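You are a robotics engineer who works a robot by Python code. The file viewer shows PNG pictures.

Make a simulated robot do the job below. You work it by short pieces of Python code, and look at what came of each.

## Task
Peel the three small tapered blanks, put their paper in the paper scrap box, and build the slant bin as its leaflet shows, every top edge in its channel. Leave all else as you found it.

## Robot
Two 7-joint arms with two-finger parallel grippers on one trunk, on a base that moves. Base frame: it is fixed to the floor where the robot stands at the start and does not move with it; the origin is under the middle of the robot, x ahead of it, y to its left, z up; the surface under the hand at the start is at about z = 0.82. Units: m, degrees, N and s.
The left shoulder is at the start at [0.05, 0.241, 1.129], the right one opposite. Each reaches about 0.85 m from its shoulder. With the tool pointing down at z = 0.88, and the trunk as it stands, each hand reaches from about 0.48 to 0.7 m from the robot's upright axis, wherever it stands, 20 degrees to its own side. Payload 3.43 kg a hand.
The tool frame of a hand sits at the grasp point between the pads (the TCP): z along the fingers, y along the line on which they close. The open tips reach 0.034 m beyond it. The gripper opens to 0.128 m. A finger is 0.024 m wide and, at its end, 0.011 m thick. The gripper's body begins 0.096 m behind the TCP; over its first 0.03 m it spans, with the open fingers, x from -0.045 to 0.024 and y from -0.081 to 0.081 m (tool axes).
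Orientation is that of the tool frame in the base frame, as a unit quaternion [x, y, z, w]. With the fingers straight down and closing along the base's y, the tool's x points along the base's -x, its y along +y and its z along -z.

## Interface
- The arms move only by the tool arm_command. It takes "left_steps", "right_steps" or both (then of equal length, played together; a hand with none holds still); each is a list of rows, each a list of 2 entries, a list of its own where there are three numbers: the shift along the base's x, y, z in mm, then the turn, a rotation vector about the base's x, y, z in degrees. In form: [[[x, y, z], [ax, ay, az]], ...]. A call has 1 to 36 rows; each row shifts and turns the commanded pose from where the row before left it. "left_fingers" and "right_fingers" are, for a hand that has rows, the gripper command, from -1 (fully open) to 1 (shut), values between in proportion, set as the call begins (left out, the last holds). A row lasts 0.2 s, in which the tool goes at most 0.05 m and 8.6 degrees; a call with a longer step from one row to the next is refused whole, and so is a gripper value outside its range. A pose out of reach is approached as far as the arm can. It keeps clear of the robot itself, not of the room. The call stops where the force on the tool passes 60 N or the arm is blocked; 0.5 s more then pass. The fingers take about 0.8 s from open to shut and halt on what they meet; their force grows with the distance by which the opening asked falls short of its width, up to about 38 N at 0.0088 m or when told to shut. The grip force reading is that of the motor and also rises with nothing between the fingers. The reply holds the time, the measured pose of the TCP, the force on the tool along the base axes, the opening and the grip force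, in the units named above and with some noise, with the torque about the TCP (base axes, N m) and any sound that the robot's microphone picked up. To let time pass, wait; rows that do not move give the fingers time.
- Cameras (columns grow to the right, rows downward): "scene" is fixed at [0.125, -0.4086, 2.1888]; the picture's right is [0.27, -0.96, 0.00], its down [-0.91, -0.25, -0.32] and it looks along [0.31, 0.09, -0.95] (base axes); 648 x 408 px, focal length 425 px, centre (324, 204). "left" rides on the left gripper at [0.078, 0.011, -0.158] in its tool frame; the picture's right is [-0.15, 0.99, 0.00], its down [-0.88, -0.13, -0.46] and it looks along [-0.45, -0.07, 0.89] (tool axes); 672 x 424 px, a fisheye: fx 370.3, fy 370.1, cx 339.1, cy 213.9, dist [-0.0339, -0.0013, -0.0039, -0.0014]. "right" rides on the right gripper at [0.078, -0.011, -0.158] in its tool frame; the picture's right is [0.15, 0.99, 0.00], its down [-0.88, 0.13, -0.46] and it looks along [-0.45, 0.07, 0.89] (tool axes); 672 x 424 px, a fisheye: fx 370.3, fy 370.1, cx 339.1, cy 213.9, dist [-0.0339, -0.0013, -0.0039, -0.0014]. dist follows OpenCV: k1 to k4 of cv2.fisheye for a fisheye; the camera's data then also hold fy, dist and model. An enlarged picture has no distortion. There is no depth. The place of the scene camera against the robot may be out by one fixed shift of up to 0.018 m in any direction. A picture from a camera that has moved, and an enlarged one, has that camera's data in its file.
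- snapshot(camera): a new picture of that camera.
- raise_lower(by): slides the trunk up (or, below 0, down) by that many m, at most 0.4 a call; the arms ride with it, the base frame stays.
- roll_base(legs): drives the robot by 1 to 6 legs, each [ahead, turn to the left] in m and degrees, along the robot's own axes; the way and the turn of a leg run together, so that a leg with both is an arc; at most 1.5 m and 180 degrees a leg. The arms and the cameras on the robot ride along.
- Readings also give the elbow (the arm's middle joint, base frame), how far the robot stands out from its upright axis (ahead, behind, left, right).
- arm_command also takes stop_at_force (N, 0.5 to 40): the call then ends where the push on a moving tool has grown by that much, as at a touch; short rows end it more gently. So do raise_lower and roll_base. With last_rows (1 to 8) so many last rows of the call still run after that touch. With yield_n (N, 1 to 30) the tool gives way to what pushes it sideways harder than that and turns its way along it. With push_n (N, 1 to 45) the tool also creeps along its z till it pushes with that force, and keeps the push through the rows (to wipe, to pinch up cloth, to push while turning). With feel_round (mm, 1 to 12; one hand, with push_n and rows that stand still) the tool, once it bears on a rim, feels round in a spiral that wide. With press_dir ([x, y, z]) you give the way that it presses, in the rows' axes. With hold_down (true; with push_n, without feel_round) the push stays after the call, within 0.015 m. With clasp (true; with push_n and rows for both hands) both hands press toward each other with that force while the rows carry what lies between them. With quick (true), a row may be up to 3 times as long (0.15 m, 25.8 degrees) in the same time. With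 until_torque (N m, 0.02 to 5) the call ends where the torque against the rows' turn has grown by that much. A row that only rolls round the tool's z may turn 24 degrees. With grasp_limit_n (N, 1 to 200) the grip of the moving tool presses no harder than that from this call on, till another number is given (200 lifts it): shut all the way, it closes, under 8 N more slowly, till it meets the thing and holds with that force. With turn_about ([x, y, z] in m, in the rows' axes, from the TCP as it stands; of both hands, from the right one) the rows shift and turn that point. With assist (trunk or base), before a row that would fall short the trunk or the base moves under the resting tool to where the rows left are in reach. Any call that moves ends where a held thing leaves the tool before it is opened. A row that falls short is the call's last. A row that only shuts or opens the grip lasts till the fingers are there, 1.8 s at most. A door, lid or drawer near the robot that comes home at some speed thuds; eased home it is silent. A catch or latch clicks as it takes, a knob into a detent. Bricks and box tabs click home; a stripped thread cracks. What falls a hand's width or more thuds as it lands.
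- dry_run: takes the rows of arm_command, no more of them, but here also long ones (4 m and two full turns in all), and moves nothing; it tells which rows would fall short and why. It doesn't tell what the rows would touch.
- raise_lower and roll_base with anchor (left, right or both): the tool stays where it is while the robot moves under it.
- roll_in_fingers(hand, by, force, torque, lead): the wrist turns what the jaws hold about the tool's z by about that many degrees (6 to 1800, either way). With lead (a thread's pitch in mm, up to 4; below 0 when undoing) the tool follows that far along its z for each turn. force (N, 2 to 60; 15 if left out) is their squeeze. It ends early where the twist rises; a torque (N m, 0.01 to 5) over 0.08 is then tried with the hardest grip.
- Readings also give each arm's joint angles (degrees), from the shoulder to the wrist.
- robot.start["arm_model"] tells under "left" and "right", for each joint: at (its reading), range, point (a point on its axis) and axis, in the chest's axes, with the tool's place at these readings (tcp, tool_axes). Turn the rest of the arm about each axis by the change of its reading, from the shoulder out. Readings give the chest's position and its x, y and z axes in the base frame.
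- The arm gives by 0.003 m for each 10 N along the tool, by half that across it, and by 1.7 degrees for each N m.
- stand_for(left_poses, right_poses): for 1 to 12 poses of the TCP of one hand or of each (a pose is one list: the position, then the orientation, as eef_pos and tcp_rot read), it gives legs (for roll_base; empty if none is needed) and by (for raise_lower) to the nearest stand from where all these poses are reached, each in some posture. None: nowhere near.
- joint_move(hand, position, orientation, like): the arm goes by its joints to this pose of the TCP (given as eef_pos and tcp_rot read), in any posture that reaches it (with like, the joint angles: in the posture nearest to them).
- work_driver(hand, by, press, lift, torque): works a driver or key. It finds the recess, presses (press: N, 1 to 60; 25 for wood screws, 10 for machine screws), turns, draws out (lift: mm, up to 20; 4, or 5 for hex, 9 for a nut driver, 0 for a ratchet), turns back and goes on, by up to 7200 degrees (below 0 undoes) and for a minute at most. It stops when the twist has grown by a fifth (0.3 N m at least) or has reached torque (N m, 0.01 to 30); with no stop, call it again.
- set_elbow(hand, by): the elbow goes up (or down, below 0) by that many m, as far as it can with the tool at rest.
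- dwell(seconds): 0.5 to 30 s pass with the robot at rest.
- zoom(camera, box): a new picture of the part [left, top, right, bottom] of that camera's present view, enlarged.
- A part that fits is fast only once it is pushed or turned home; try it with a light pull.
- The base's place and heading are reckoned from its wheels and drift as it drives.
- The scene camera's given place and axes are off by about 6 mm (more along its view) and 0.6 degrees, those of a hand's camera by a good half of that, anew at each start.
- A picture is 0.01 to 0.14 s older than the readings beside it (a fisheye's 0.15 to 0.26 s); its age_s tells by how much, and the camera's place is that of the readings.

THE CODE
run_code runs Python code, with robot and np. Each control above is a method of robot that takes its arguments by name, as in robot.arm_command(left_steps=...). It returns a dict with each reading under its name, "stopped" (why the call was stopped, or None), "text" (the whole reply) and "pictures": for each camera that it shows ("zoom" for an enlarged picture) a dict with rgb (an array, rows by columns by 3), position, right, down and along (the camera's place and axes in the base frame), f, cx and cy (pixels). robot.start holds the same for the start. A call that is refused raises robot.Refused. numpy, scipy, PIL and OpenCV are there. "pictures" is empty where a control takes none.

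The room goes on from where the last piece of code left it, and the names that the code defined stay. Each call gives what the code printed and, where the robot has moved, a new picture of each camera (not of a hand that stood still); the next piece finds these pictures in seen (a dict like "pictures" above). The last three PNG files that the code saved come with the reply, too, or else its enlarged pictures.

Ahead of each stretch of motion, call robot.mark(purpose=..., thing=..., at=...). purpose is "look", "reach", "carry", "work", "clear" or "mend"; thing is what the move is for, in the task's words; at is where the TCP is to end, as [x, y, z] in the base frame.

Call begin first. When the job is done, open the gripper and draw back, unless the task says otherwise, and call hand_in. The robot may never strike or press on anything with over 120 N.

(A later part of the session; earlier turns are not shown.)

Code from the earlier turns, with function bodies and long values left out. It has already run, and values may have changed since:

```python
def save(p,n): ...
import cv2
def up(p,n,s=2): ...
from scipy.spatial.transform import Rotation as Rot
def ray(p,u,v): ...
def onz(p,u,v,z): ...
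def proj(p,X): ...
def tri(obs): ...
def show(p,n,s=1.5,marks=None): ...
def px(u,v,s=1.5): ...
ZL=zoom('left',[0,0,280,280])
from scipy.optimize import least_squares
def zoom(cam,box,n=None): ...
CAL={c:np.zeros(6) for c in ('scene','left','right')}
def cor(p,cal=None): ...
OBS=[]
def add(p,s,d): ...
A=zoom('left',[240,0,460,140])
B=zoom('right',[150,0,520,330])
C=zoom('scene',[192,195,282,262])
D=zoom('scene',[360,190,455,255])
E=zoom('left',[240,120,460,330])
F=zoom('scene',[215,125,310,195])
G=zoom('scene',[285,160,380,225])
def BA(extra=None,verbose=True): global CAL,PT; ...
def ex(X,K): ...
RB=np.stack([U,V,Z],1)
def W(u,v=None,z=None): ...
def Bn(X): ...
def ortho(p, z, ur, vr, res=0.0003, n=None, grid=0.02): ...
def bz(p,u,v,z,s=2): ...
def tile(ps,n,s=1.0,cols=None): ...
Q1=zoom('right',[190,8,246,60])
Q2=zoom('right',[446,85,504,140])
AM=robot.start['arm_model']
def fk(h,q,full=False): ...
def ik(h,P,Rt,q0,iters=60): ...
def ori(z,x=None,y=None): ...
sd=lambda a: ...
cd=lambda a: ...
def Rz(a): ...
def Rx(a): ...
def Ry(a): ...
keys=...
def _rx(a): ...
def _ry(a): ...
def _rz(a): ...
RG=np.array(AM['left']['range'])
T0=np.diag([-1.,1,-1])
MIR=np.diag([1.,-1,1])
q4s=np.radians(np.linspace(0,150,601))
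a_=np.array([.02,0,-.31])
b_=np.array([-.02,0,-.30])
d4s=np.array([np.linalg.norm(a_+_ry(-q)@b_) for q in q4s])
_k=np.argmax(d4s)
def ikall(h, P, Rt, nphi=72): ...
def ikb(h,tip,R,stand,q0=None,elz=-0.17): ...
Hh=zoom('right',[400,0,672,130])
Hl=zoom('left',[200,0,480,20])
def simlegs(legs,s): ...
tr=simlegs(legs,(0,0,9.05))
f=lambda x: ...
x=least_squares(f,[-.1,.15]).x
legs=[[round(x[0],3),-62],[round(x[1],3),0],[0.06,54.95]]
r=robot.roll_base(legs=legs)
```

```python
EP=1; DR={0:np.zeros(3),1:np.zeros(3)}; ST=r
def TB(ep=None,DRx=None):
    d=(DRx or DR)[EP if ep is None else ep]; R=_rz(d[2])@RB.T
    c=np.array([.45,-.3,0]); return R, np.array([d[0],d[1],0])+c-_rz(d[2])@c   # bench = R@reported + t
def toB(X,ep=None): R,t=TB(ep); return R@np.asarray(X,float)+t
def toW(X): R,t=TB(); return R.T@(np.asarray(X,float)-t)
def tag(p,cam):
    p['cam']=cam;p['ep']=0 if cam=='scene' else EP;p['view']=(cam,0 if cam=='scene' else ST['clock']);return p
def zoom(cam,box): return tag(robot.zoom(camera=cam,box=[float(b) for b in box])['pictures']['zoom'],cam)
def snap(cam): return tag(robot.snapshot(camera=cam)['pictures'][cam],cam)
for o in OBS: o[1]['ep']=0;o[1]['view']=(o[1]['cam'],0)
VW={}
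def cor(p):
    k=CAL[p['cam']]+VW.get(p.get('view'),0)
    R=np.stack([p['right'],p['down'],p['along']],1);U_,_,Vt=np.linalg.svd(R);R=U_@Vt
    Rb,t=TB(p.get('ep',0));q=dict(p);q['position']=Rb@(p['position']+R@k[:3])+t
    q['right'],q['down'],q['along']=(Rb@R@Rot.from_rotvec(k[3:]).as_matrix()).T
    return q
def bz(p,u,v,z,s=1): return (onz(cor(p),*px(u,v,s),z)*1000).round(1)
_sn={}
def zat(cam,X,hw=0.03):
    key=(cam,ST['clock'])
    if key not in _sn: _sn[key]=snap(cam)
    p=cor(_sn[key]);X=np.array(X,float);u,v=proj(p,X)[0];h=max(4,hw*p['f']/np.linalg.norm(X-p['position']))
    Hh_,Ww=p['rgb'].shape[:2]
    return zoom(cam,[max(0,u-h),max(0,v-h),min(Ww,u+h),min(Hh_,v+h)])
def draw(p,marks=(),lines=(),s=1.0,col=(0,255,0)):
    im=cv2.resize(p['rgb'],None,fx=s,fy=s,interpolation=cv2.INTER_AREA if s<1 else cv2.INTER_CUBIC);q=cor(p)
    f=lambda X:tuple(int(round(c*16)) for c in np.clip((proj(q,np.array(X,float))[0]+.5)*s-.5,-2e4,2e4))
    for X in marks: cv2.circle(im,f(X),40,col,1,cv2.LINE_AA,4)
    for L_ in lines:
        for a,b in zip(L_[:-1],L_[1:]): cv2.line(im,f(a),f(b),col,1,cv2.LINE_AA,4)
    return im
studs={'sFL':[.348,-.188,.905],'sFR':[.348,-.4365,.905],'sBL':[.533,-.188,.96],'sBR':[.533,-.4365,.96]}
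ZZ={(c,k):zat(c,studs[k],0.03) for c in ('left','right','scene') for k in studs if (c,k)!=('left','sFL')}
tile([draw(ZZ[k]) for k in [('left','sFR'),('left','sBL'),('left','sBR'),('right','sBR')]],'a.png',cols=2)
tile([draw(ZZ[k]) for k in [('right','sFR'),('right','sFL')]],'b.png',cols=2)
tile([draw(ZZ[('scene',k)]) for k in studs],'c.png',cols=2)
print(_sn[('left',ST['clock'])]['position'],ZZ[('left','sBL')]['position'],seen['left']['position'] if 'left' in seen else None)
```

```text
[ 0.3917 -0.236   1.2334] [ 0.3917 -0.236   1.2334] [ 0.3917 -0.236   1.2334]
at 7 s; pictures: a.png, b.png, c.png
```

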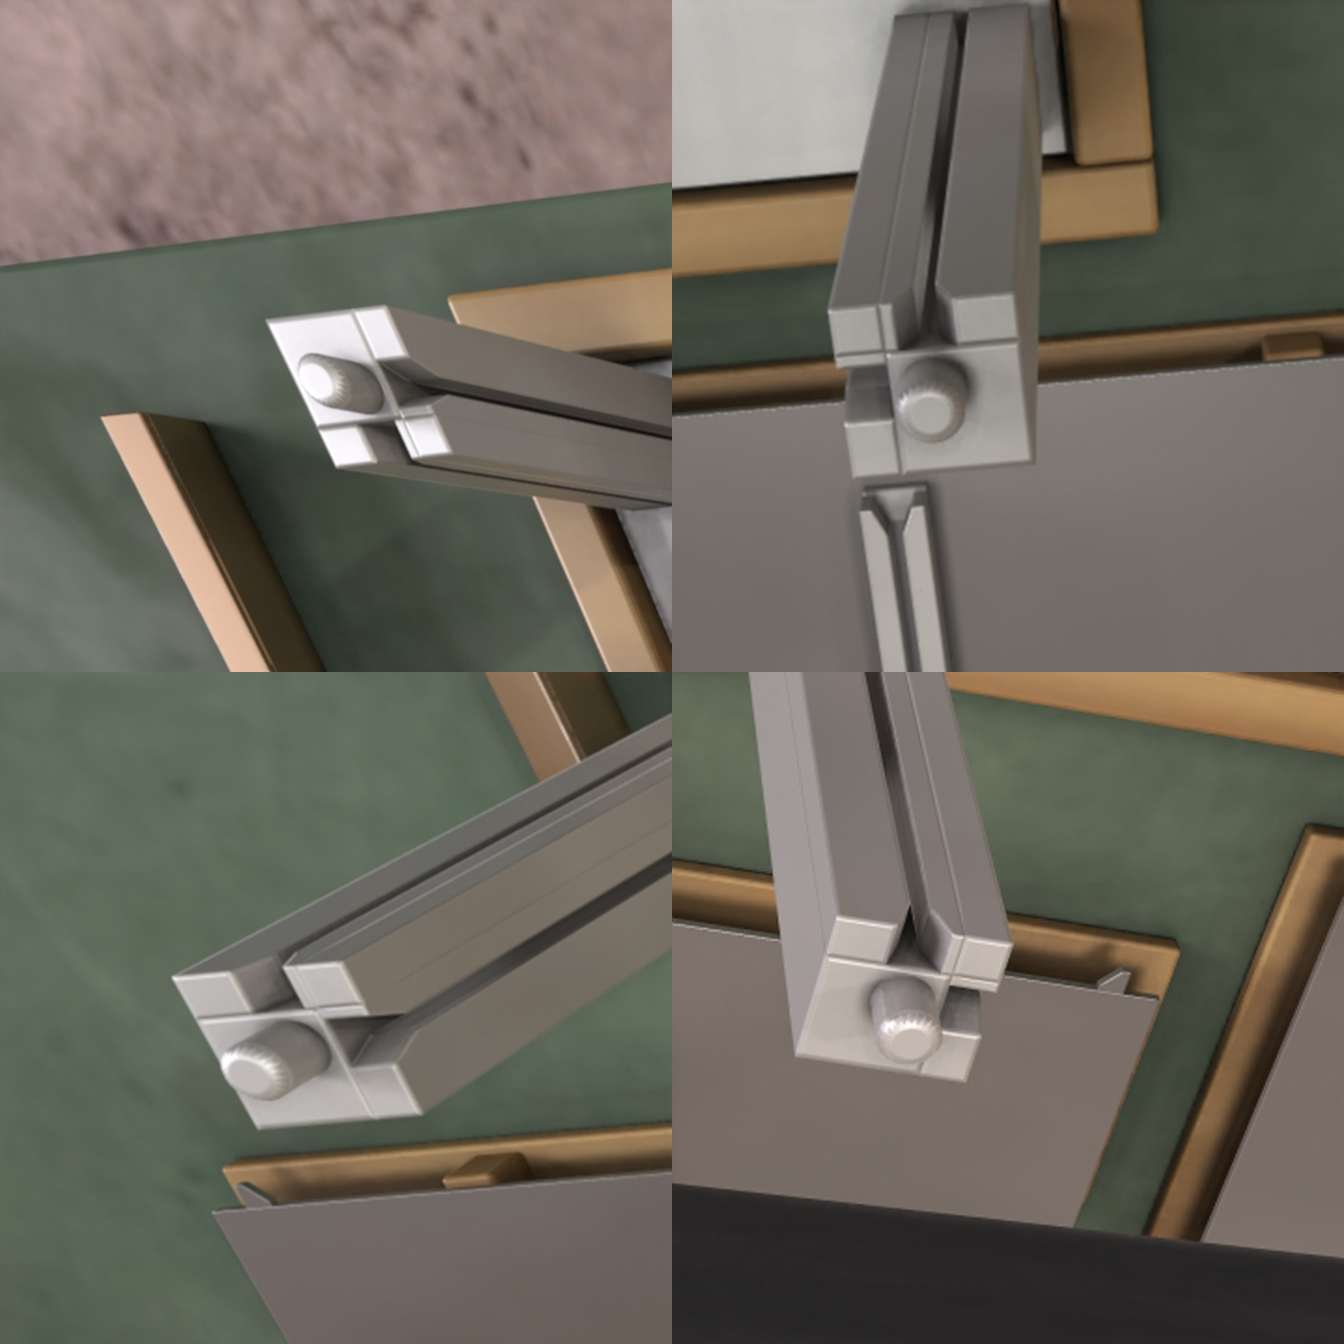

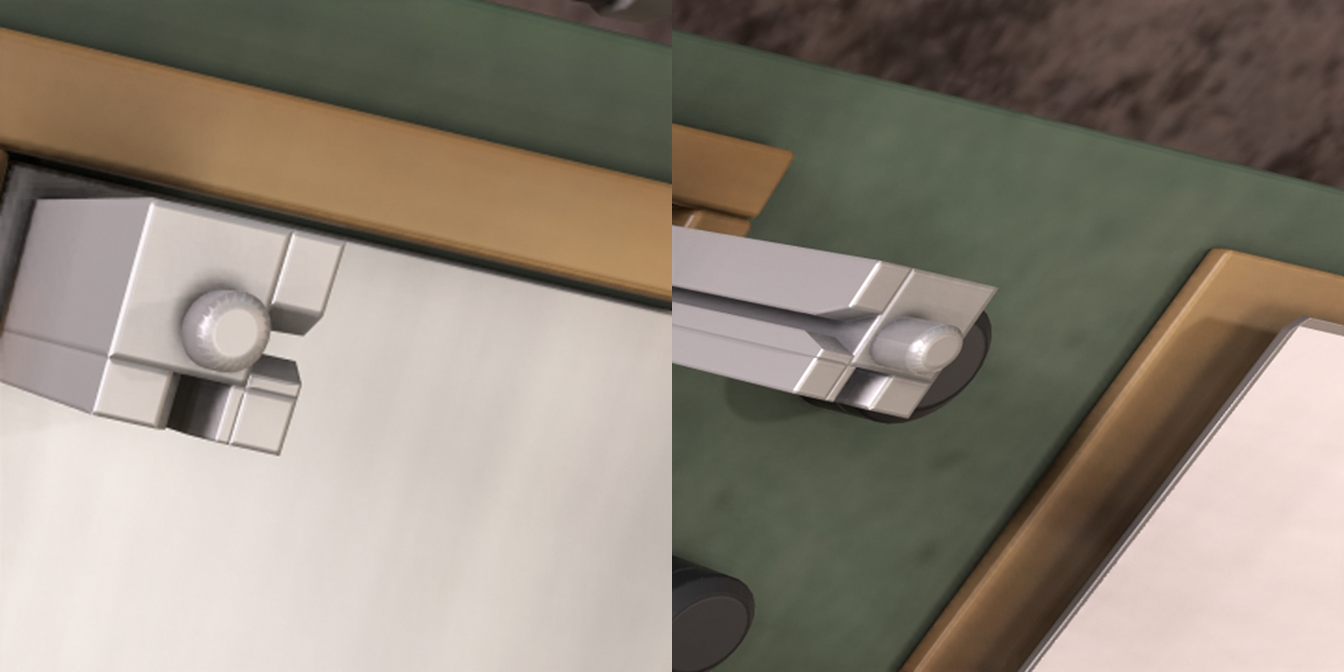

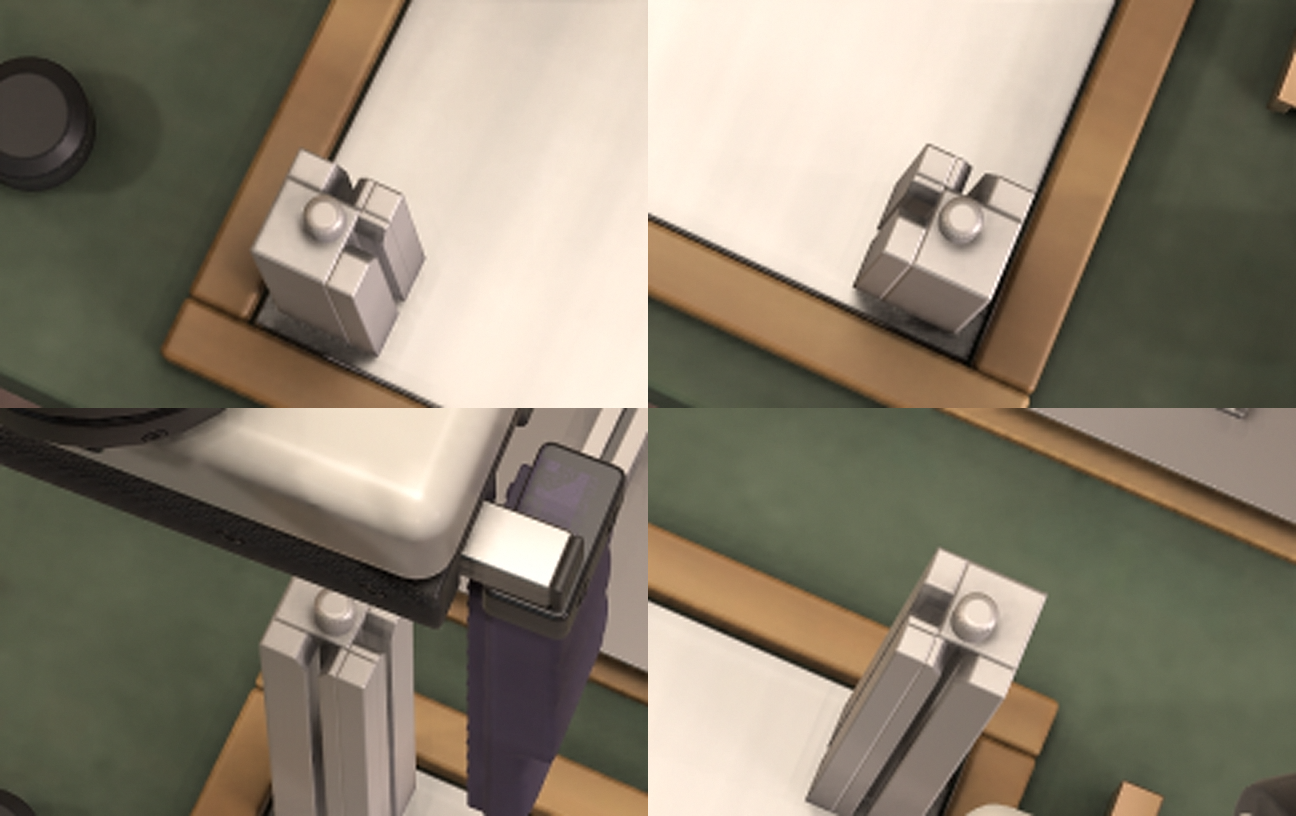

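```python
def add(p,s,d,o=(0,0),w=1.0):
    for k,(u,v) in d.items():
        q={kk:vv for kk,vv in p.items() if kk!='rgb'};q['w']=w
        OBS.append((k,q,*px(u-o[0],v-o[1],s)))
for o in OBS: o[1]['w']=0.5
OBS[:]=[o for o in OBS if o[0] not in ('r1','r2') and not (o[0] in('sFL','sFR','sBL','sBR') and o[1]['cam']!='right')]
for p in (Q1,Q2): p['ep']=0;p['view']=('right',0)
add(ZZ['left','sFR'],1,dict(FR_nr=(266,319),FR_nl=(386,306),FR_fl=(452,455),FR_fr=(336,468),sFR=(316,377),frNR=(447,297)))
add(ZZ['left','sBL'],1,dict(BL_nr=(829,308),BL_nl=(1014,292),BL_fl=(1035,463),BL_fr=(853,477),sBL=(930,411),BLb_nr=(896,16)),(672,0))
add(ZZ['left','sBR'],1,dict(BR_nr=(173,977),BR_nl=(346,962),BR_fl=(422,1114),BR_fr=(259,1130),sBR=(248,1077),w2TR=(212,1212)),(0,672))
add(ZZ['right','sBR'],1,dict(BR_nr=(837,915),BR_nl=(1013,942),BR_fl=(967,1081),BR_fr=(795,1055),sBR=(907,1043),w2TL=(1159,999),w1tray=(1309,825)),(672,672))
add(ZZ['right','sFR'],1,dict(FR_nr=(152,198),FR_nl=(346,242),FR_fl=(280,455),FR_fr=(93,413),sFR=(236,331),FRb_nr=(37,199)))
add(ZZ['right','sFL'],1,dict(FL_nr=(881,260),FL_nl=(997,288),FL_fl=(909,418),FL_fr=(794,391),sFL=(940,350),frNL=(794,152),trayNR=(1215,250)),(672,0))
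add(ZZ['scene','sFL'],1,dict(FL_fl=(301,150),FL_nl=(251,251),FL_nr=(353,299),FL_fr=(403,195),sFL=(322,216),FLb_nr=(377,357),frNL=(163,354)))
add(ZZ['scene','sFR'],1,dict(FR_fl=(928,144),FR_fr=(1035,191),FR_nr=(991,300),FR_nl=(883,253),sFR=(962,219),FRb_nr=(955,335),FRb_nl=(853,288)),(648,0))
add(ZZ['scene','sBL'],1,dict(BL_nl=(260,645),BL_nr=(362,688),sBL=(334,608)),(0,408))
add(ZZ['scene','sBR'],1,dict(BR_fl=(939,548),BR_fr=(1047,595),BR_nr=(1004,699),BR_nl=(896,652),sBR=(976,615)),(648,408))
add(Q1,1,dict(FR_nr=(181,192),FR_nl=(392,265),FR_fl=(363,488),FR_fr=(160,419),sFR=(250,339),FRb_nl=(567,303),frNR=(264,33)))
add(Q2,1,dict(FL_nl=(1208,333),FL_nr=(1044,277),FL_fr=(956,453),FL_fl=(1114,509),sFL=(1104,405),FLb_nr=(859,193),frNL=(1174,156)),(672,0))
for p in (D,G,A,E,B,C,F): p['ep']=0;p['view']=(p['cam'],0)
add(D,2,dict(w2TR=(1001,675)),w=.5); add(G,2,dict(BLb_nr=(419,773),BL_nr=(411,626),BL_nl=(332,590),BL_fl=(371,515),BL_fr=(451,550)),w=.7)
SAME=[('trayNR','trayNL'),('frNL','frNR'),('sFL','sFR'),('sBL','sBR'),('cap1','cap2'),('cap2','cap3'),('b1fw','b2fw'),('b2fw','b3fw'),('w1TL','w1TR'),('w1TR','w2TL'),('w2TL','w2TR'),('pip1w','pip1n'),('FRb_nr','FLb_nr'),('FRb_nr','BLb_nr'),('FRb_nr','FRb_nl')]
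for pre in ('F','B'):
    l=[pre+a+'_'+b for a in 'LR' for b in ('nl','nr','fl','fr')];SAME+=list(zip(l[:-1],l[1:]))
VERT=[('FRb_nr','FR_nr'),('FLb_nr','FL_nr'),('BLb_nr','BL_nr'),('FRb_nl','FR_nl')]
TOOLOBS=[]
PT={}
def BA(verbose=True,only=None):
    global CAL,PT,DR,VW
    names=sorted({o[0] for o in OBS}); names=[n for n in names if len({o[1]['view'] for o in OBS if o[0]==n})>1]
    obs=[o for o in OBS if o[0] in names]
    X0=np.array([PT[n] if n in PT else tri([(cor(p),u,v) for k,p,u,v in obs if k==n])[0] for n in names])
    cams=['scene','left','right'];views=sorted({o[1]['view'] for o in obs});eps=sorted(DR)
    sig=np.array([[.012,.012,.015,.008,.008,.008],[.002,.002,.003,.004,.004,.004],[.002,.002,.003,.004,.004,.004]])
    vs=np.array([.0003]*3+[.001]*3)
    ii=np.array([names.index(o[0]) for o in obs]);ci=np.array([cams.index(o[1]['cam']) for o in obs]);vi=np.array([views.index(o[1]['view']) for o in obs]);ei=np.array([eps.index(o[1]['ep']) for o in obs]);ww=np.array([o[1]['w'] for o in obs])
    O=[];RR=[];DD=[]
    for k,p,u,v in obs:
        R=np.stack([p['right'],p['down'],p['along']],1);U_,_,Vt=np.linalg.svd(R);R=U_@Vt
        o,d=ray(p,u,v);O.append(o);RR.append(R);DD.append(R.T@d)
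    O,RR,DD=map(np.array,(O,RR,DD));nv=len(views);ne=len(eps)
    S_=np.array([[names.index(a),names.index(b)] for a,b in SAME if a in names and b in names]);V_=np.array([[names.index(a),names.index(b)] for a,b in VERT if a in names and b in names])
    def un(x): return x[:18].reshape(3,6),x[18:18+6*nv].reshape(nv,6),x[18+6*nv:18+6*nv+3*ne].reshape(ne,3),x[18+6*nv+3*ne:].reshape(-1,3)
    def res(x,raw=False):
        K,Vv,Dd,X=un(x);k=K[ci]+Vv[vi]
        o=O+np.einsum('nij,nj->ni',RR,k[:,:3]); d=np.einsum('nij,nj->ni',RR,Rot.from_rotvec(k[:,3:]).apply(DD))
        T=[TB(e,dict(zip(eps,Dd))) for e in eps];Rb=np.array([t[0] for t in T])[ei];tb=np.array([t[1] for t in T])[ei]
        o=np.einsum('nij,nj->ni',Rb,o)+tb;d=np.einsum('nij,nj->ni',Rb,d)
        w=X[ii]-o; e=w-d*np.sum(w*d,1)[:,None]
        if raw: return e
        e=e*ww[:,None]/0.00025;e=e/(1+(e**2).sum(1,keepdims=True)/9)**.25
        r=[e.ravel(),(K/sig).ravel(),(Vv/vs).ravel(),Dd[0]/1e-5,(Dd[1:]/.03).ravel(),(X[S_[:,0],2]-X[S_[:,1],2])/.0002,((X[V_[:,0],:2]-X[V_[:,1],:2])/.0002).ravel()]
        for c,Xt,dc in TOOLOBS:
            kk=K[cams.index(c)];w=Xt-kk[:3];d=Rot.from_rotvec(kk[3:]).apply(dc);r.append((w-d*(w@d))/.0003)
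        return np.concatenate(r)
    x0=np.r_[np.concatenate([CAL[c] for c in cams]),np.concatenate([VW.get(v,np.zeros(6)) for v in views]),np.concatenate([DR[e] for e in eps]),X0.ravel()]
    s=least_squares(res,x0,x_scale=1e-3,max_nfev=25)
    K,Vv,Dd,X=un(s.x);CAL=dict(zip(cams,K));VW=dict(zip(views,Vv));DR=dict(zip(eps,Dd));PT=dict(zip(names,X))
    e=np.linalg.norm(res(s.x,True),axis=1)*1000
    if verbose:
        for c in cams: print(c,(CAL[c][:3]*1000).round(1),np.degrees(CAL[c][3:]).round(2))
        print('drift',{k:(round(d[0]*1000,1),round(d[1]*1000,1),round(np.degrees(d[2]),2)) for k,d in DR.items() if k}, 'rms',np.sqrt((e**2).mean()).round(2))
        for j,n in enumerate(names):
            if only is None or n in only or e[ii==j].max()>1.0: print(n,(PT[n]*1000).round(1),e[ii==j].round(1))
BA()
print({v:((k[:3]*1000).round(1),np.degrees(k[3:]).round(2)) for v,k in VW.items()})
def fing(g=0.128): return [[(x,s*g/2,z) for x,z in ((.012,-.02),(.012,.034),(-.012,.034),(-.012,-.02))] for s in (1,-1)]
def pose(h,r=None):
    r=r or ST;R,t=TB();return R@np.array(r[h+'_eef_pos'])+t, R@Rot.from_quat(r[h+'_tcp_rot']).as_matrix()
def tool2b(h,X): P,R=pose(h);return np.array(X)@R.T+P
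FZ={}
for h in ('left','right'):
    for s in (1,-1): FZ[h,s]=zat(h,tool2b(h,[0,s*.064,.03]),0.022)
tile([draw(FZ[h,s],lines=[tool2b(h,l) for l in fing()],s=.75) for h in ('left','right') for s in (-1,1)],'a.png',cols=2)
```

```text
scene [-7.5  0.1 -2.8] [-0.58  0.54 -0.06]
left [-1.2 -0.4  2.1] [0.07 0.13 0.  ]
right [ 0.9  0.7 -1.7] [-0.24  0.15  0.09]
drift {1: (np.float64(0.6), np.float64(9.5), np.float64(0.34))} rms 0.4
BL_fl [ 549.1 -178.2  959.8] [0.1 0.3]
BL_fr [ 548.9 -199.9  959.8] [0.  0.1]
BL_nl [ 527.3 -178.3  959.8] [0.1 0.1 0.4]
BL_nr [ 527.4 -199.6  959.8] [0.3 0.1 0.3]
BLb_nr [ 527.4 -199.6  830.1] [0.1 0. ]
BR_fl [ 549.2 -427.1  960. ] [0.1 0.1 0.1]
BR_fr [ 549.3 -449.   960. ] [0.1 0.1 0.2]
BR_nl [ 527.5 -427.1  959.8] [0.3 0.1 0.2]
BR_nr [ 527.5 -449.   959.9] [0.1 0.1 0.1]
FL_fl [ 359.8 -178.5  900. ] [0.2 0.3 0.2]
FL_fr [ 359.7 -200.1  899.9] [0.2 0.1 0.1]
FL_nl [ 338.1 -178.4  899.9] [0.1 0.1 0.2]
FL_nr [ 338.  -200.   899.9] [0.2 0.2 0.3]
FLb_nr [ 338.  -200.   830.1] [0.2 0.2]
FR_fl [ 360.  -427.4  900. ] [0.2 0.2 0.  0.2]
FR_fr [ 360.1 -449.1  900. ] [0.1 0.2 0.3 0.2]
FR_nl [ 338.2 -427.4  899.9] [0.2 0.1 0.1 0.1]
FR_nr [ 338.3 -449.1  899.9] [0.1 0.1 0.4 0. ]
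FRb_nl [ 338.1 -427.4  830.1] [0.2 0.1]
FRb_nr [ 338.1 -449.1  830.1] [0.2 0.3]
b1fw [447.5 -49.4 841.7] [0.3 0.7 0.3]
b2fw [589.9 -49.2 841.7] [0.3 0.3]
b3fw [731.7 -49.3 841.8] [0.3 0.2]
cap1 [ 350.4 -116.8  841. ] [0.3 0.2 0.3 1.1]
cap2 [ 409.5 -127.3  841. ] [0.2 0.4 0.4 1.4]
cap3 [ 497.  -126.2  841. ] [0.9 0.9]
frNL [ 320.5 -161.1  832.9] [0.4 1.5 0.7 0.4 0.2 0.2 0.1]
frNR [ 320.8 -467.   832.9] [0.3 0.3 0.1 0.1]
p1fn [387.7 132.1 840.2] [0.3 0.  0.3]
p1nn [330.3 131.8 843.5] [0.2 0.2 0.3]
p2fn [530.5 131.9 840.7] [0.3 0.3]
p2nn [472.9 131.8 843.5] [0.1 0.1 0.1]
p3fn [670.5 130.6 844.9] [0.1 0.1]
p3nn [613.9 131.  846.2] [0.1 0.1]
pip1n [399.5 117.8 839.9] [0.3 1.  0.3]
pip1w [448.6 -35.  840. ] [0.9 0.8 0.3]
sBL [ 537.5 -189.1  968. ] [0.2 0.2]
sBR [ 538.2 -438.2  968. ] [0.1 0.4 0.6]
sFL [ 348.8 -189.4  907.7] [0.8 1.4 0.1 0.4 0.1]
sFR [ 348.9 -438.2  907.7] [0.4 0.3 0.1 0.1 0.1]
trayNL [319.7 139.5 827.7] [0.3 0.3 0.2]
trayNR [319.8 -59.9 827.7] [0.5 0.5 0.4 0.2]
w1TL [588.8 -90.5 841.2] [0.4 0.5 0.5]
w1TR [ 588.8 -328.   841.2] [0.6 0.5]
w1tray [ 586.8 -333.4  828. ] [0.9 0.5 0.3]
w2TL [ 619.8 -354.3  841.2] [0.5 0.6 0.3]
w2TR [ 620.4 -591.6  841.3] [0.1 0.3]
{('left', 0): (array([0.2, 0.2, 0. ]), array([-0.03,  0.05, -0.01])), ('left', 7.1): (array([-0.2, -0.2, -0. ]), array([ 0.03, -0.04,  0.01])), ('right', 0): (array([-0.1, -0.1, -0.2]), array([ 0.  , -0.01, -0.01])), ('right', 7.1): (array([0.2, 0.1, 0.2]), array([-0.02,  0.02,  0.01])), ('scene', 0): (array([-0.,  0., -0.]), array([-0.01,  0.01, -0.  ]))}
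at 7 s; pictures: a.png
```

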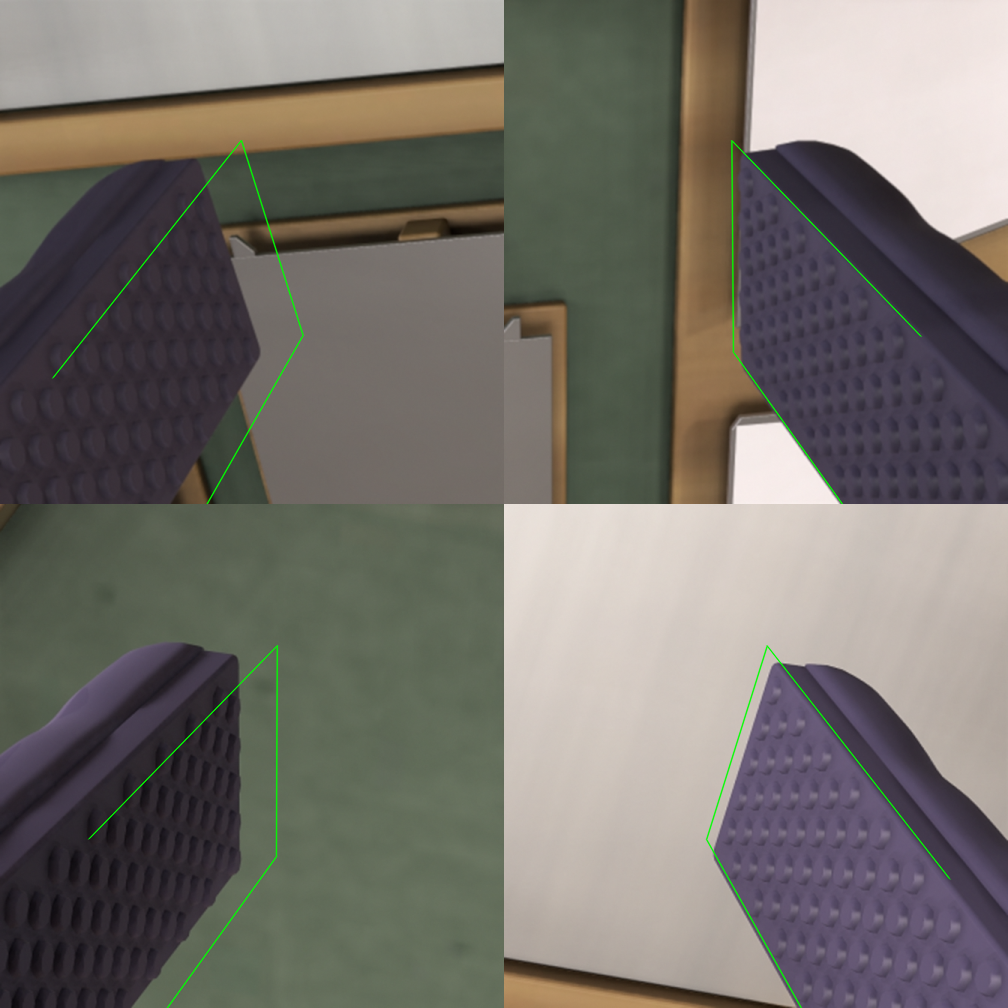

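```python
def camtool(h,p,r=None):
    r=r or ST;Rt=Rot.from_quat(r[h+'_tcp_rot']).as_matrix()
    return Rt.T@(p['position']-np.array(r[h+'_eef_pos'])),Rt.T@np.stack([p['right'],p['down'],p['along']],1)
print(ST['left_eef_pos'],ST['left_tcp_rot'],ST['left_finger_gap'])
for h in ('left','right'):
    for p,rr in ((FZ[h,1],ST),(robot.start['pictures'][h],robot.start)):
        a,b=camtool(h,p,rr);print(h,a*1000,b.T.ravel())
def intool(h,p,u,v,ax,val):
    o,d=ray(cor(p),u,v);P,R=pose(h);o=R.T@(o-P);d=R.T@d;return ((o+d*(val-o[ax])/d[ax])*1000).round(1)
FP={('left',-1):[(197,158),(261,352)],('left',1):[(741-504,152),(741-504,360)],('right',-1):[(238,654-504),(240,868-504)],('right',1):[(775-504,662-504),(715-504,853-504)]}
for (h,s),l in FP.items(): print(h,s,[intool(h,FZ[h,s],*px(*a,.75),2,.034) for a in l])
```

```text
[0.4654, -0.2582, 1.074] [0.056, 0.998, 0.0, -0.001] 0.128
left [  76.0392   13.7978 -159.25  ] [-0.1455  0.9893 -0.0018 -0.8793 -0.1302 -0.4581 -0.4535 -0.0651  0.8889]
left [  77.3   12.  -158.2] [-0.146   0.9893 -0.0002 -0.8807 -0.1301 -0.4553 -0.4505 -0.0662  0.8903]
right [  75.8361  -12.8854 -157.0834] [ 0.1477  0.9891 -0.0009 -0.8795  0.131  -0.4575 -0.4523  0.0683  0.8892]
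right [  76.781    -9.5536 -157.2   ] [ 0.1478  0.989   0.0009 -0.8801  0.132  -0.4561 -0.4513  0.0666  0.89  ]
left -1 [array([ 10.7, -69.3,  34. ]), array([-13.4, -69.3,  34. ])]
left 1 [array([10.6, 65. , 34. ]), array([-13.1,  64.9,  34. ])]
right -1 [array([ 10.5, -68. ,  34. ]), array([-14. , -67.9,  34. ])]
right 1 [array([10.3, 65.5, 34. ]), array([-13.6,  65.5,  34. ])]
at 7 s; pictures: none, as the robot has not moved
```

```python
for i in range(4):
    s=robot.snapshot(camera='left');print([k for k in s if k!='text'] if i==0 else '',s.get('clock'),s.get('left_eef_pos'),s.get('left_tcp_rot'),s.get('right_eef_pos'),s['pictures']['left']['position'])
print(s['text'])
tile([np.zeros((8,8,3),np.uint8)],'a.png')
```

```text
['stopped', 'taken', 'pictures'] None None None None [ 0.3917 -0.236   1.2334]
 None None None None [ 0.3917 -0.236   1.2334]
 None None None None [ 0.3917 -0.236   1.2334]
 None None None None [ 0.3917 -0.236   1.2334]
taken
at 7 s; pictures: a.png
```

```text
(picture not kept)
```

```python
r=robot.dwell(seconds=0.5);print(r['text'])
for h in ('left','right'):
    p=robot.snapshot(camera=h)['pictures'][h];a,b=camtool(h,p,r);print(h,p['position'],FZ[h,1]['position'],a*1000,b.T.ravel())
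tile([np.zeros((8,8,3),np.uint8)],'a.png')
```

```text
clock: 7.6
left_eef_pos: [0.4654, -0.2582, 1.074]
left_tcp_rot: [0.056, 0.998, 0.0, -0.001]
left_contact_force: [-0.5, 0.3, 0.1]
left_mean force: [-0.2, 0.25, 0.22]
left_wrist_torque: [-0.03, -0.03, 0.01]
left_finger_gap: 0.128
left_gripper_force: 0.0
left_joint angles: [110.1, 1.8, -82.7, 72.9, -72.7, 103.0, -105.7]
left_elbow: [0.4006, 0.0256, 1.2388]
right_eef_pos: [0.3398, -0.5709, 1.0446]
right_tcp_rot: [0.058, 0.998, -0.001, 0.0]
right_contact_force: [-0.6, -0.4, 0.0]
right_mean force: [0.09, 0.3, 0.35]
right_wrist_torque: [0.01, 0.0, -0.02]
right_finger_gap: 0.128
right_gripper_force: 0.0
right_joint angles: [-8.9, 114.4, 24.7, 115.6, -62.0, 92.1, -146.6]
right_elbow: [0.0633, -0.692, 1.2605]
trunk travel left (down, up): [-0.3, 0.101]
robot x, y, heading: [0.0371, -0.168, -6.2]
stands out: [0.483, 0.28, 0.296, 0.593]
chest position: [0.0366, -0.1645, 1.1285]
chest axes: [[0.9936, -0.113, 0.0], [0.113, 0.9936, 0.0], [0.0, 0.0, 1.0]]
left [ 0.3917 -0.236   1.2334] [ 0.3917 -0.236   1.2334] [  76.0392   13.7978 -159.25  ] [-0.1454  0.9893 -0.002  -0.8793 -0.1302 -0.4582 -0.4536 -0.0649  0.8889]
right [ 0.263  -0.5747  1.2018] [ 0.2628 -0.5746  1.2018] [  75.8245  -12.985  -157.1832] [ 0.148   0.989  -0.0011 -0.8793  0.131  -0.4579 -0.4526  0.0687  0.889 ]
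at 8 s; pictures: scene, a.png
```

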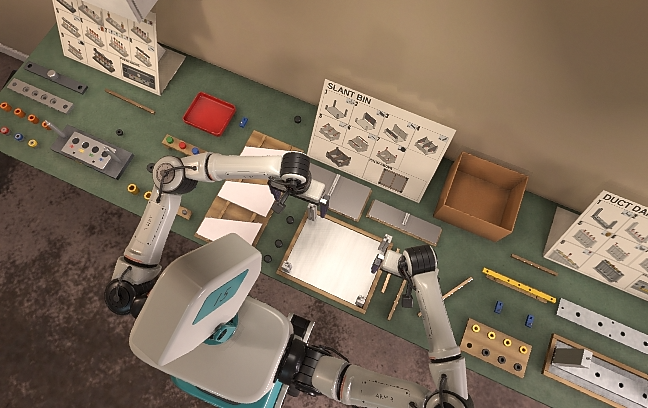

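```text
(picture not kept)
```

```python
ST=r
def chest():
    R,t=TB();return R@np.array(ST['chest position'])+t, R@np.array(ST['chest axes']).T
def stand():
    c,R=chest();return (c[0],c[1],np.degrees(np.arctan2(R[1,0],R[0,0])),c[2])
print(stand())
def sols(h,tip,R,st=None):
    st=st or stand();Rs=Rz(st[2]);P=np.array(tip)-0.034*R[:,2]
    s=ikall(h,Rs.T@(P-[st[0],st[1],st[3]]),Rs.T@R,36)
    return s[(s[:,1]<100)&(s[:,9]>-0.22)&(s[:,5]>-20)&(s[:,2]<30)]
for xs in (-1,1):
    for u in (.342,.484,.626):
        s=sols('left',[u,.129,.842],ori([0,-cd(50),-sd(50)],x=[xs,0,0]));print(xs,u);print(np.c_[s[:,:7].round(0),s[:,9].round(2),s[:,10].round(0)][::2])
for u in (.375,.659):
    s=sols('right',[u,.03,.84],ori([0,sd(42),-cd(42)],x=[0,1,0]));print(u);print(np.c_[s[:,:7].round(0),s[:,9].round(2),s[:,10].round(0)][::2])
```

```text
(np.float64(0.061816257624180346), np.float64(-0.14951383439684318), np.float64(2.902531892677917), np.float64(1.1285))
-1 0.342
[[  -8.     44.     23.    122.    -85.    109.   -156.     -0.22    6.  ]
 [ -19.     60.     21.    122.    -76.     92.   -159.     -0.15   13.  ]
 [ -38.     76.     29.    122.    -66.     75.   -164.     -0.06    8.  ]]
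-1 0.484
[[  26.     37.      1.     94.    -98.    113.   -161.     -0.22    2.  ]
 [  28.     51.    -14.     94.    -85.     98.   -160.     -0.17   12.  ]
 [  40.     64.    -38.     94.    -71.     84.   -163.     -0.1     9.  ]
 [  73.     71.    -83.     94.    -56.     70.   -170.     -0.03    2.  ]]
-1 0.626
[[  92.     41.   -116.     49.    -31.     76.    171.      0.      1.  ]
 [ 100.     36.   -139.     49.    -10.     73.    163.      0.03    8.  ]]
1 0.342
[[ -8.    44.    23.   122.   -85.   109.    24.    -0.22   6.  ]
 [-19.    60.    21.   122.   -76.    92.    21.    -0.15  22.  ]
 [-38.    76.    29.   122.   -66.    75.    16.    -0.06  22.  ]
 [ 41.    97.   -61.   122.   -53.    59.     6.     0.02  22.  ]]
1 0.484
[[  26.     37.      1.     94.    -98.    113.     19.     -0.22    2.  ]
 [  28.     51.    -14.     94.    -85.     98.     20.     -0.17   17.  ]
 [  40.     64.    -38.     94.    -71.     84.     17.     -0.1    31.  ]
 [  73.     71.    -83.     94.    -56.     70.     10.     -0.03   45.  ]
 [ 111.     67.   -133.     94.    -38.     60.     -1.      0.04   14.  ]]
1 0.626
[[  56.     21.     -2.     49.   -125.    113.     -1.     -0.14    2.  ]
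 [  58.     29.    -21.     49.   -105.    105.      2.     -0.13   10.  ]
 [  63.     36.    -41.     49.    -87.     97.      3.     -0.1    18.  ]
 [  71.     41.    -65.     49.    -69.     88.      1.     -0.07   27.  ]
 [  82.     43.    -90.     49.    -50.     81.     -3.     -0.04   34.  ]
 [  92.     41.   -116.     49.    -31.     76.     -9.      0.     31.  ]
 [ 100.     36.   -139.     49.    -10.     73.    -17.      0.03    8.  ]]
0.375
[[ 108.      7.   -123.    116.     56.    -17.   -131.      0.08   24.  ]
 [ 121.     -4.   -135.    116.     -8.     -9.    -56.      0.15   12.  ]
 [ 132.    -17.   -144.    116.    -59.    -20.      6.      0.18    3.  ]
 [  58.     16.    -78.    116.   -121.     63.      6.     -0.16   28.  ]
 [  76.     18.    -94.    116.   -117.     48.     16.     -0.08   28.  ]
 [  93.     14.   -110.    116.   -116.     32.     28.      0.01   28.  ]
 [ 108.      7.   -123.    116.   -124.     17.     49.      0.08   24.  ]
 [ 127.    -10.   -140.    116.    135.     13.    167.      0.17    5.  ]]
0.659
[[  62.    -21.     -4.     37.   -147.     83.    -67.     -0.12    2.  ]
 [  63.    -15.    -23.     37.   -129.     79.    -62.     -0.12    8.  ]
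 [  66.     -9.    -41.     37.   -111.     74.    -59.     -0.11   14.  ]
 [  71.     -5.    -59.     37.    -92.     67.    -58.     -0.09   18.  ]
 [  77.     -3.    -78.     37.    -73.     61.    -58.     -0.07   20.  ]
 [  83.     -3.    -97.     37.    -52.     55.    -62.     -0.04   20.  ]
 [  89.     -5.   -115.     37.    -30.     51.    -68.     -0.01   18.  ]
 [  94.     -8.   -134.     37.     -6.     49.    -76.      0.01   13.  ]]
at 8 s; pictures: none, as the robot has not moved
```

```python
from scipy.spatial.transform import Slerp
from scipy.ndimage import gaussian_filter1d
MT={'left':np.array([.0778,.0113,-.158]),'right':np.array([.0778,-.0113,-.158])}
def _o(M): U_,_,Vt=np.linalg.svd(M);return U_@Vt
MR={'left':_o(np.array([[-.1465,.9892,0],[-.880,-.1304,-.4567],[-.4518,-.0669,.8896]]).T),'right':_o(np.array([[.1465,.9892,0],[-.880,.1304,-.4567],[-.4518,.0669,.8896]]).T)}
EST={};CMD={};LOG=[]
def meas(h,r):
    P1=np.array(r[h+'_eef_pos']);R1=Rot.from_quat(r[h+'_tcp_rot'])
    p=r.get('pictures',{}).get(h) or robot.snapshot(camera=h)['pictures'][h]
    R2=Rot.from_matrix(_o(np.stack([p['right'],p['down'],p['along']],1))@MR[h].T)
    Rm=Rot.concatenate([R1,R2]).mean().as_matrix();P2=p['position']-Rm@MT[h]
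    return (P1+P2)/2,Rm,P1-P2
def sync(r,pred=None,quiet=False):
    global ST
    ST=r
    for h in ('left','right'):
        P,R,d=meas(h,r);msg=''
        if pred and h in pred:
            e=P-pred[h][0];a=Rot.from_matrix(R@pred[h][1].T).as_rotvec(degrees=True);msg=' err %s %s'%((TB()[0]@e*1000).round(1),(TB()[0]@a).round(2))
        EST[h]=(P,R)
        if not quiet and (pred is None or h in pred):
            Pb,Rb=pose(h);f=TB()[0]@np.array(r.get(h+'_mean force',r[h+'_contact_force']))
            print(h,'tip',((Pb+.034*Rb[:,2])*1000).round(1),msg,'F',f.round(1),'T',(TB()[0]@np.array(r[h+'_wrist_torque'])).round(2),'gap',r[h+'_finger_gap'],r[h+'_gripper_force'],'q',np.round(r[h+'_joint angles']).astype(int).tolist())
    ex=[l for l in r['text'].split('\n') if not l.startswith(('left_','right_','clock','trunk travel','robot x','stands out','chest '))]
    if not quiet: print('t',r['clock'],'stopped',r['stopped'],'chest z',r['chest position'][2],ex)
def pose(h,r=None):
    R,t=TB();return R@EST[h][0]+t,R@EST[h][1]
def tip(h): P,R=pose(h);return P+.034*R[:,2]
def dense(h,wps,vmax,wmax,smooth):
    P0,R0=pose(h);Ps=[P0+.034*R0[:,2]]+[np.array(w[0],float) for w in wps];Rs=[R0]
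    for w in wps: Rs.append(Rs[-1] if w[1] is None else w[1])
    T=[];Q=[]
    for i in range(len(wps)):
        rr=Rot.from_matrix([Rs[i],Rs[i+1]]);a=np.degrees((rr[1]*rr[0].inv()).magnitude());v=wps[i][2] if len(wps[i])>2 else vmax
        n=max(2,int(20*max(np.linalg.norm(Ps[i+1]-Ps[i])/v,a/wmax)));s=np.arange(n)/n
        T.append(Ps[i]+np.outer(s,Ps[i+1]-Ps[i]));Q.append(Slerp([0,1],rr)(s).as_quat())
    T=np.vstack(T+[Ps[-1][None]]);Q=np.vstack(Q+[Rot.from_matrix(Rs[-1]).as_quat()[None]])
    for i in range(1,len(Q)):
        if Q[i]@Q[i-1]<0: Q[i]*=-1
    if smooth:
        k=int(smooth*2);pad=lambda A:gaussian_filter1d(np.vstack([A[:1]]*k+[A]+[A[-1:]]*k),smooth,axis=0,mode='nearest',truncate=2)
        T,Q=pad(T),pad(Q)
    return T,Q
def mkrows(plans,vmax=0.04,wmax=7.5,smooth=10):
    Dn={h:dense(h,w,vmax,wmax,smooth) for h,w in plans.items()};N=max(1,int(np.ceil(max(len(d[0]) for d in Dn.values())/20)))
    rows={};pred={};Rb,t=TB()
    for h,(T,Q) in Dn.items():
        s=np.linspace(0,len(T)-1,N+1);ip=lambda A:np.stack([np.interp(s,np.arange(len(A)),c) for c in A.T],1)
        R=Rot.from_quat(ip(Q)).as_matrix();P=ip(T)-.034*R[:,:,2];P=(P-t)@Rb;R=Rb.T@R
        rows[h]=[[((P[i+1]-P[i])*1000).round(3).tolist(),Rot.from_matrix(R[i+1]@R[i].T).as_rotvec(degrees=True).round(3).tolist()] for i in range(N)]
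        pred[h]=(P[-1],R[-1])
    return rows,pred
def gap2c(g): return float(np.clip(1-2*g/0.128,-1,1))
def dry(left=None,right=None,**k):
    rows,_=mkrows({h:w for h,w in (('left',left),('right',right)) if w},**k);n=len(next(iter(rows.values())))
    if n>36:
        for h in rows:
            rr=rows[h]+[[[0,0,0],[0,0,0]]]*(n%2);rows[h]=[[(np.array(a[0])+b[0]).tolist(),(Rot.from_rotvec(b[1],degrees=True)*Rot.from_rotvec(a[1],degrees=True)).as_rotvec(degrees=True).tolist()] for a,b in zip(rr[::2],rr[1::2])]
    print(n,'rows:',robot.dry_run(**{h+'_steps':v for h,v in rows.items()})['text'])
ZR_=[[0,0,0],[0,0,0]]
def go(left=None,right=None,lg=None,rg=None,vmax=0.04,wmax=7.5,smooth=10,hold=0,pre=0,quiet=False,**kw):
    rows,pred=mkrows({h:w for h,w in (('left',left),('right',right)) if w},vmax,wmax,smooth)
    for h in rows: rows[h]=[ZR_]*pre+rows[h]+[ZR_]*hold
    n=len(next(iter(rows.values())))
    for h,g in (('left',lg),('right',rg)):
        if g is not None: rows.setdefault(h,[ZR_]*n);kw[h+'_fingers']=gap2c(g);pred.setdefault(h,EST[h])
    m=int(np.ceil(n/np.ceil(n/36)))
    for i in range(0,n,m):
        r=robot.arm_command(**{h+'_steps':v[i:i+m] for h,v in rows.items()},**kw)
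        if r['stopped']: break
    sync(r,pred,quiet);return r
def grip(h,g,n=1,**kw):
    r=robot.arm_command(**{h+'_steps':[ZR_]*n,h+'_fingers':gap2c(g)},**kw);sync(r,{h:EST[h]});return r
def mark(purpose,thing,tp,R=None):
    P=np.array(tp,float)-(0.034*R[:,2] if R is not None else np.array([0,0,-.034]));robot.mark(purpose=purpose,thing=thing,at=[round(float(c),4) for c in toW(P)])
def jm(h,tp,R,like):
    Rb,t=TB();P=toW(np.array(tp)-.034*R[:,2]);Rw=Rb.T@R
    r=robot.joint_move(hand=h,position=P.tolist(),orientation=Rot.from_matrix(Rw).as_quat().tolist(),like=[float(a) for a in like]);sync(r,{h:(P,Rw)});return r
sync(ST)
RLp=ori([0,-cd(50),-sd(50)],x=[1,0,0])
wl=[([.45,.0,1.03],ori([0,-sd(15),-1],x=[0,-1,0])),([.38,.14,.97],ori([0,-sd(35),-cd(35)],x=[1,-.4,0])),([.343,.158,.880],RLp)]
dry(left=wl)
```

```text
left tip [ 501.  -170.6 1040.7]  F [-0.2  0.2  0.2] T [-0.02 -0.03  0.01] gap 0.128 0.0 q [110, 2, -83, 73, -73, 103, -106]
right tip [ 428.4 -501.8 1010.2]  F [0.  0.3 0.4] T [ 0.01  0.   -0.02] gap 0.128 0.0 q [-9, 114, 25, 116, -62, 92, -147]
t 7.6 stopped None chest z 1.1285 []
27 rows: every row is in reach
at 8 s; pictures: scene
```

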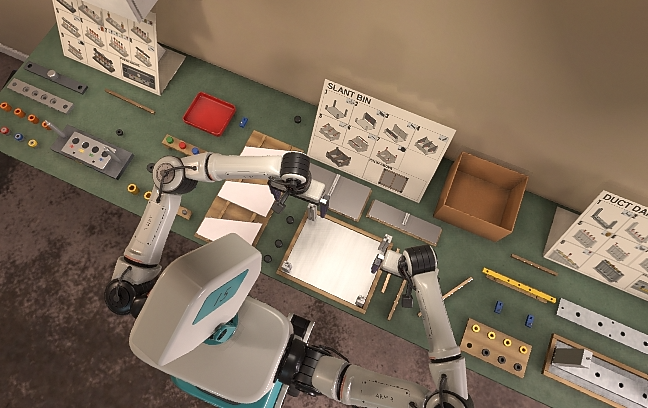

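```python
mark('reach','paper of the first tapered blank',wl[-1][0],RLp)
r=go(left=wl,lg=0.014)
```

```text
left tip [342.5 156.8 878.8]  err [-0.5 -1.1 -1.2] [-0.17 -0.03 -0.07] F [ 0.4  0.9 -0.2] T [-0.    0.01  0.02] gap 0.014 0.1 q [92, 99, -100, 119, -54, 74, 9]
t 13.5 stopped None chest z 1.124 ["left joints allow a turn about the tool's z of: [180.0, -160.0]"]
at 13 s; pictures: scene, left
```

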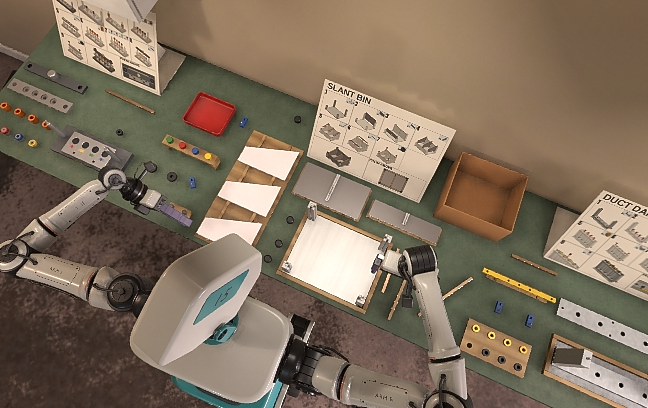

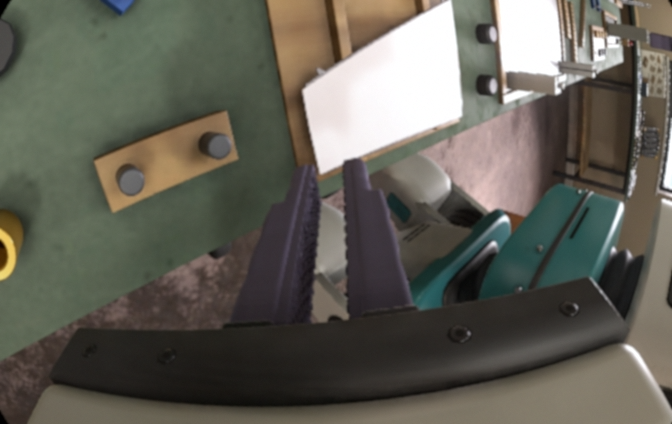

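```python
Za=zoom('left',[275,60,385,200]); Zb=zoom('left',[400,0,520,130])
bl=[[.3285,-.049,.840],[.3285,.1285,.840],[.3905,.1285,.840],[.4485,-.049,.840],[.3285,-.049,.840]]
tile([draw(Za,s=1.5)],'a.png')
tile([draw(Zb,marks=[PT['b1fw'],PT['pip1w']]),draw(Za,marks=[PT['p1nn'],PT['p1fn'],PT['pip1n'],PT['trayNL']],lines=[tool2b('left',l) for l in fing(.014)])],'b.png')
Zs=[zat('scene',[.36+.1425*i,.115,.841],.045) for i in range(3)]+[zat('scene',tip('left'),.06)]
tile(Zs,'c.png',cols=2)
```

```text
at 13 s; pictures: a.png, b.png, c.png
```

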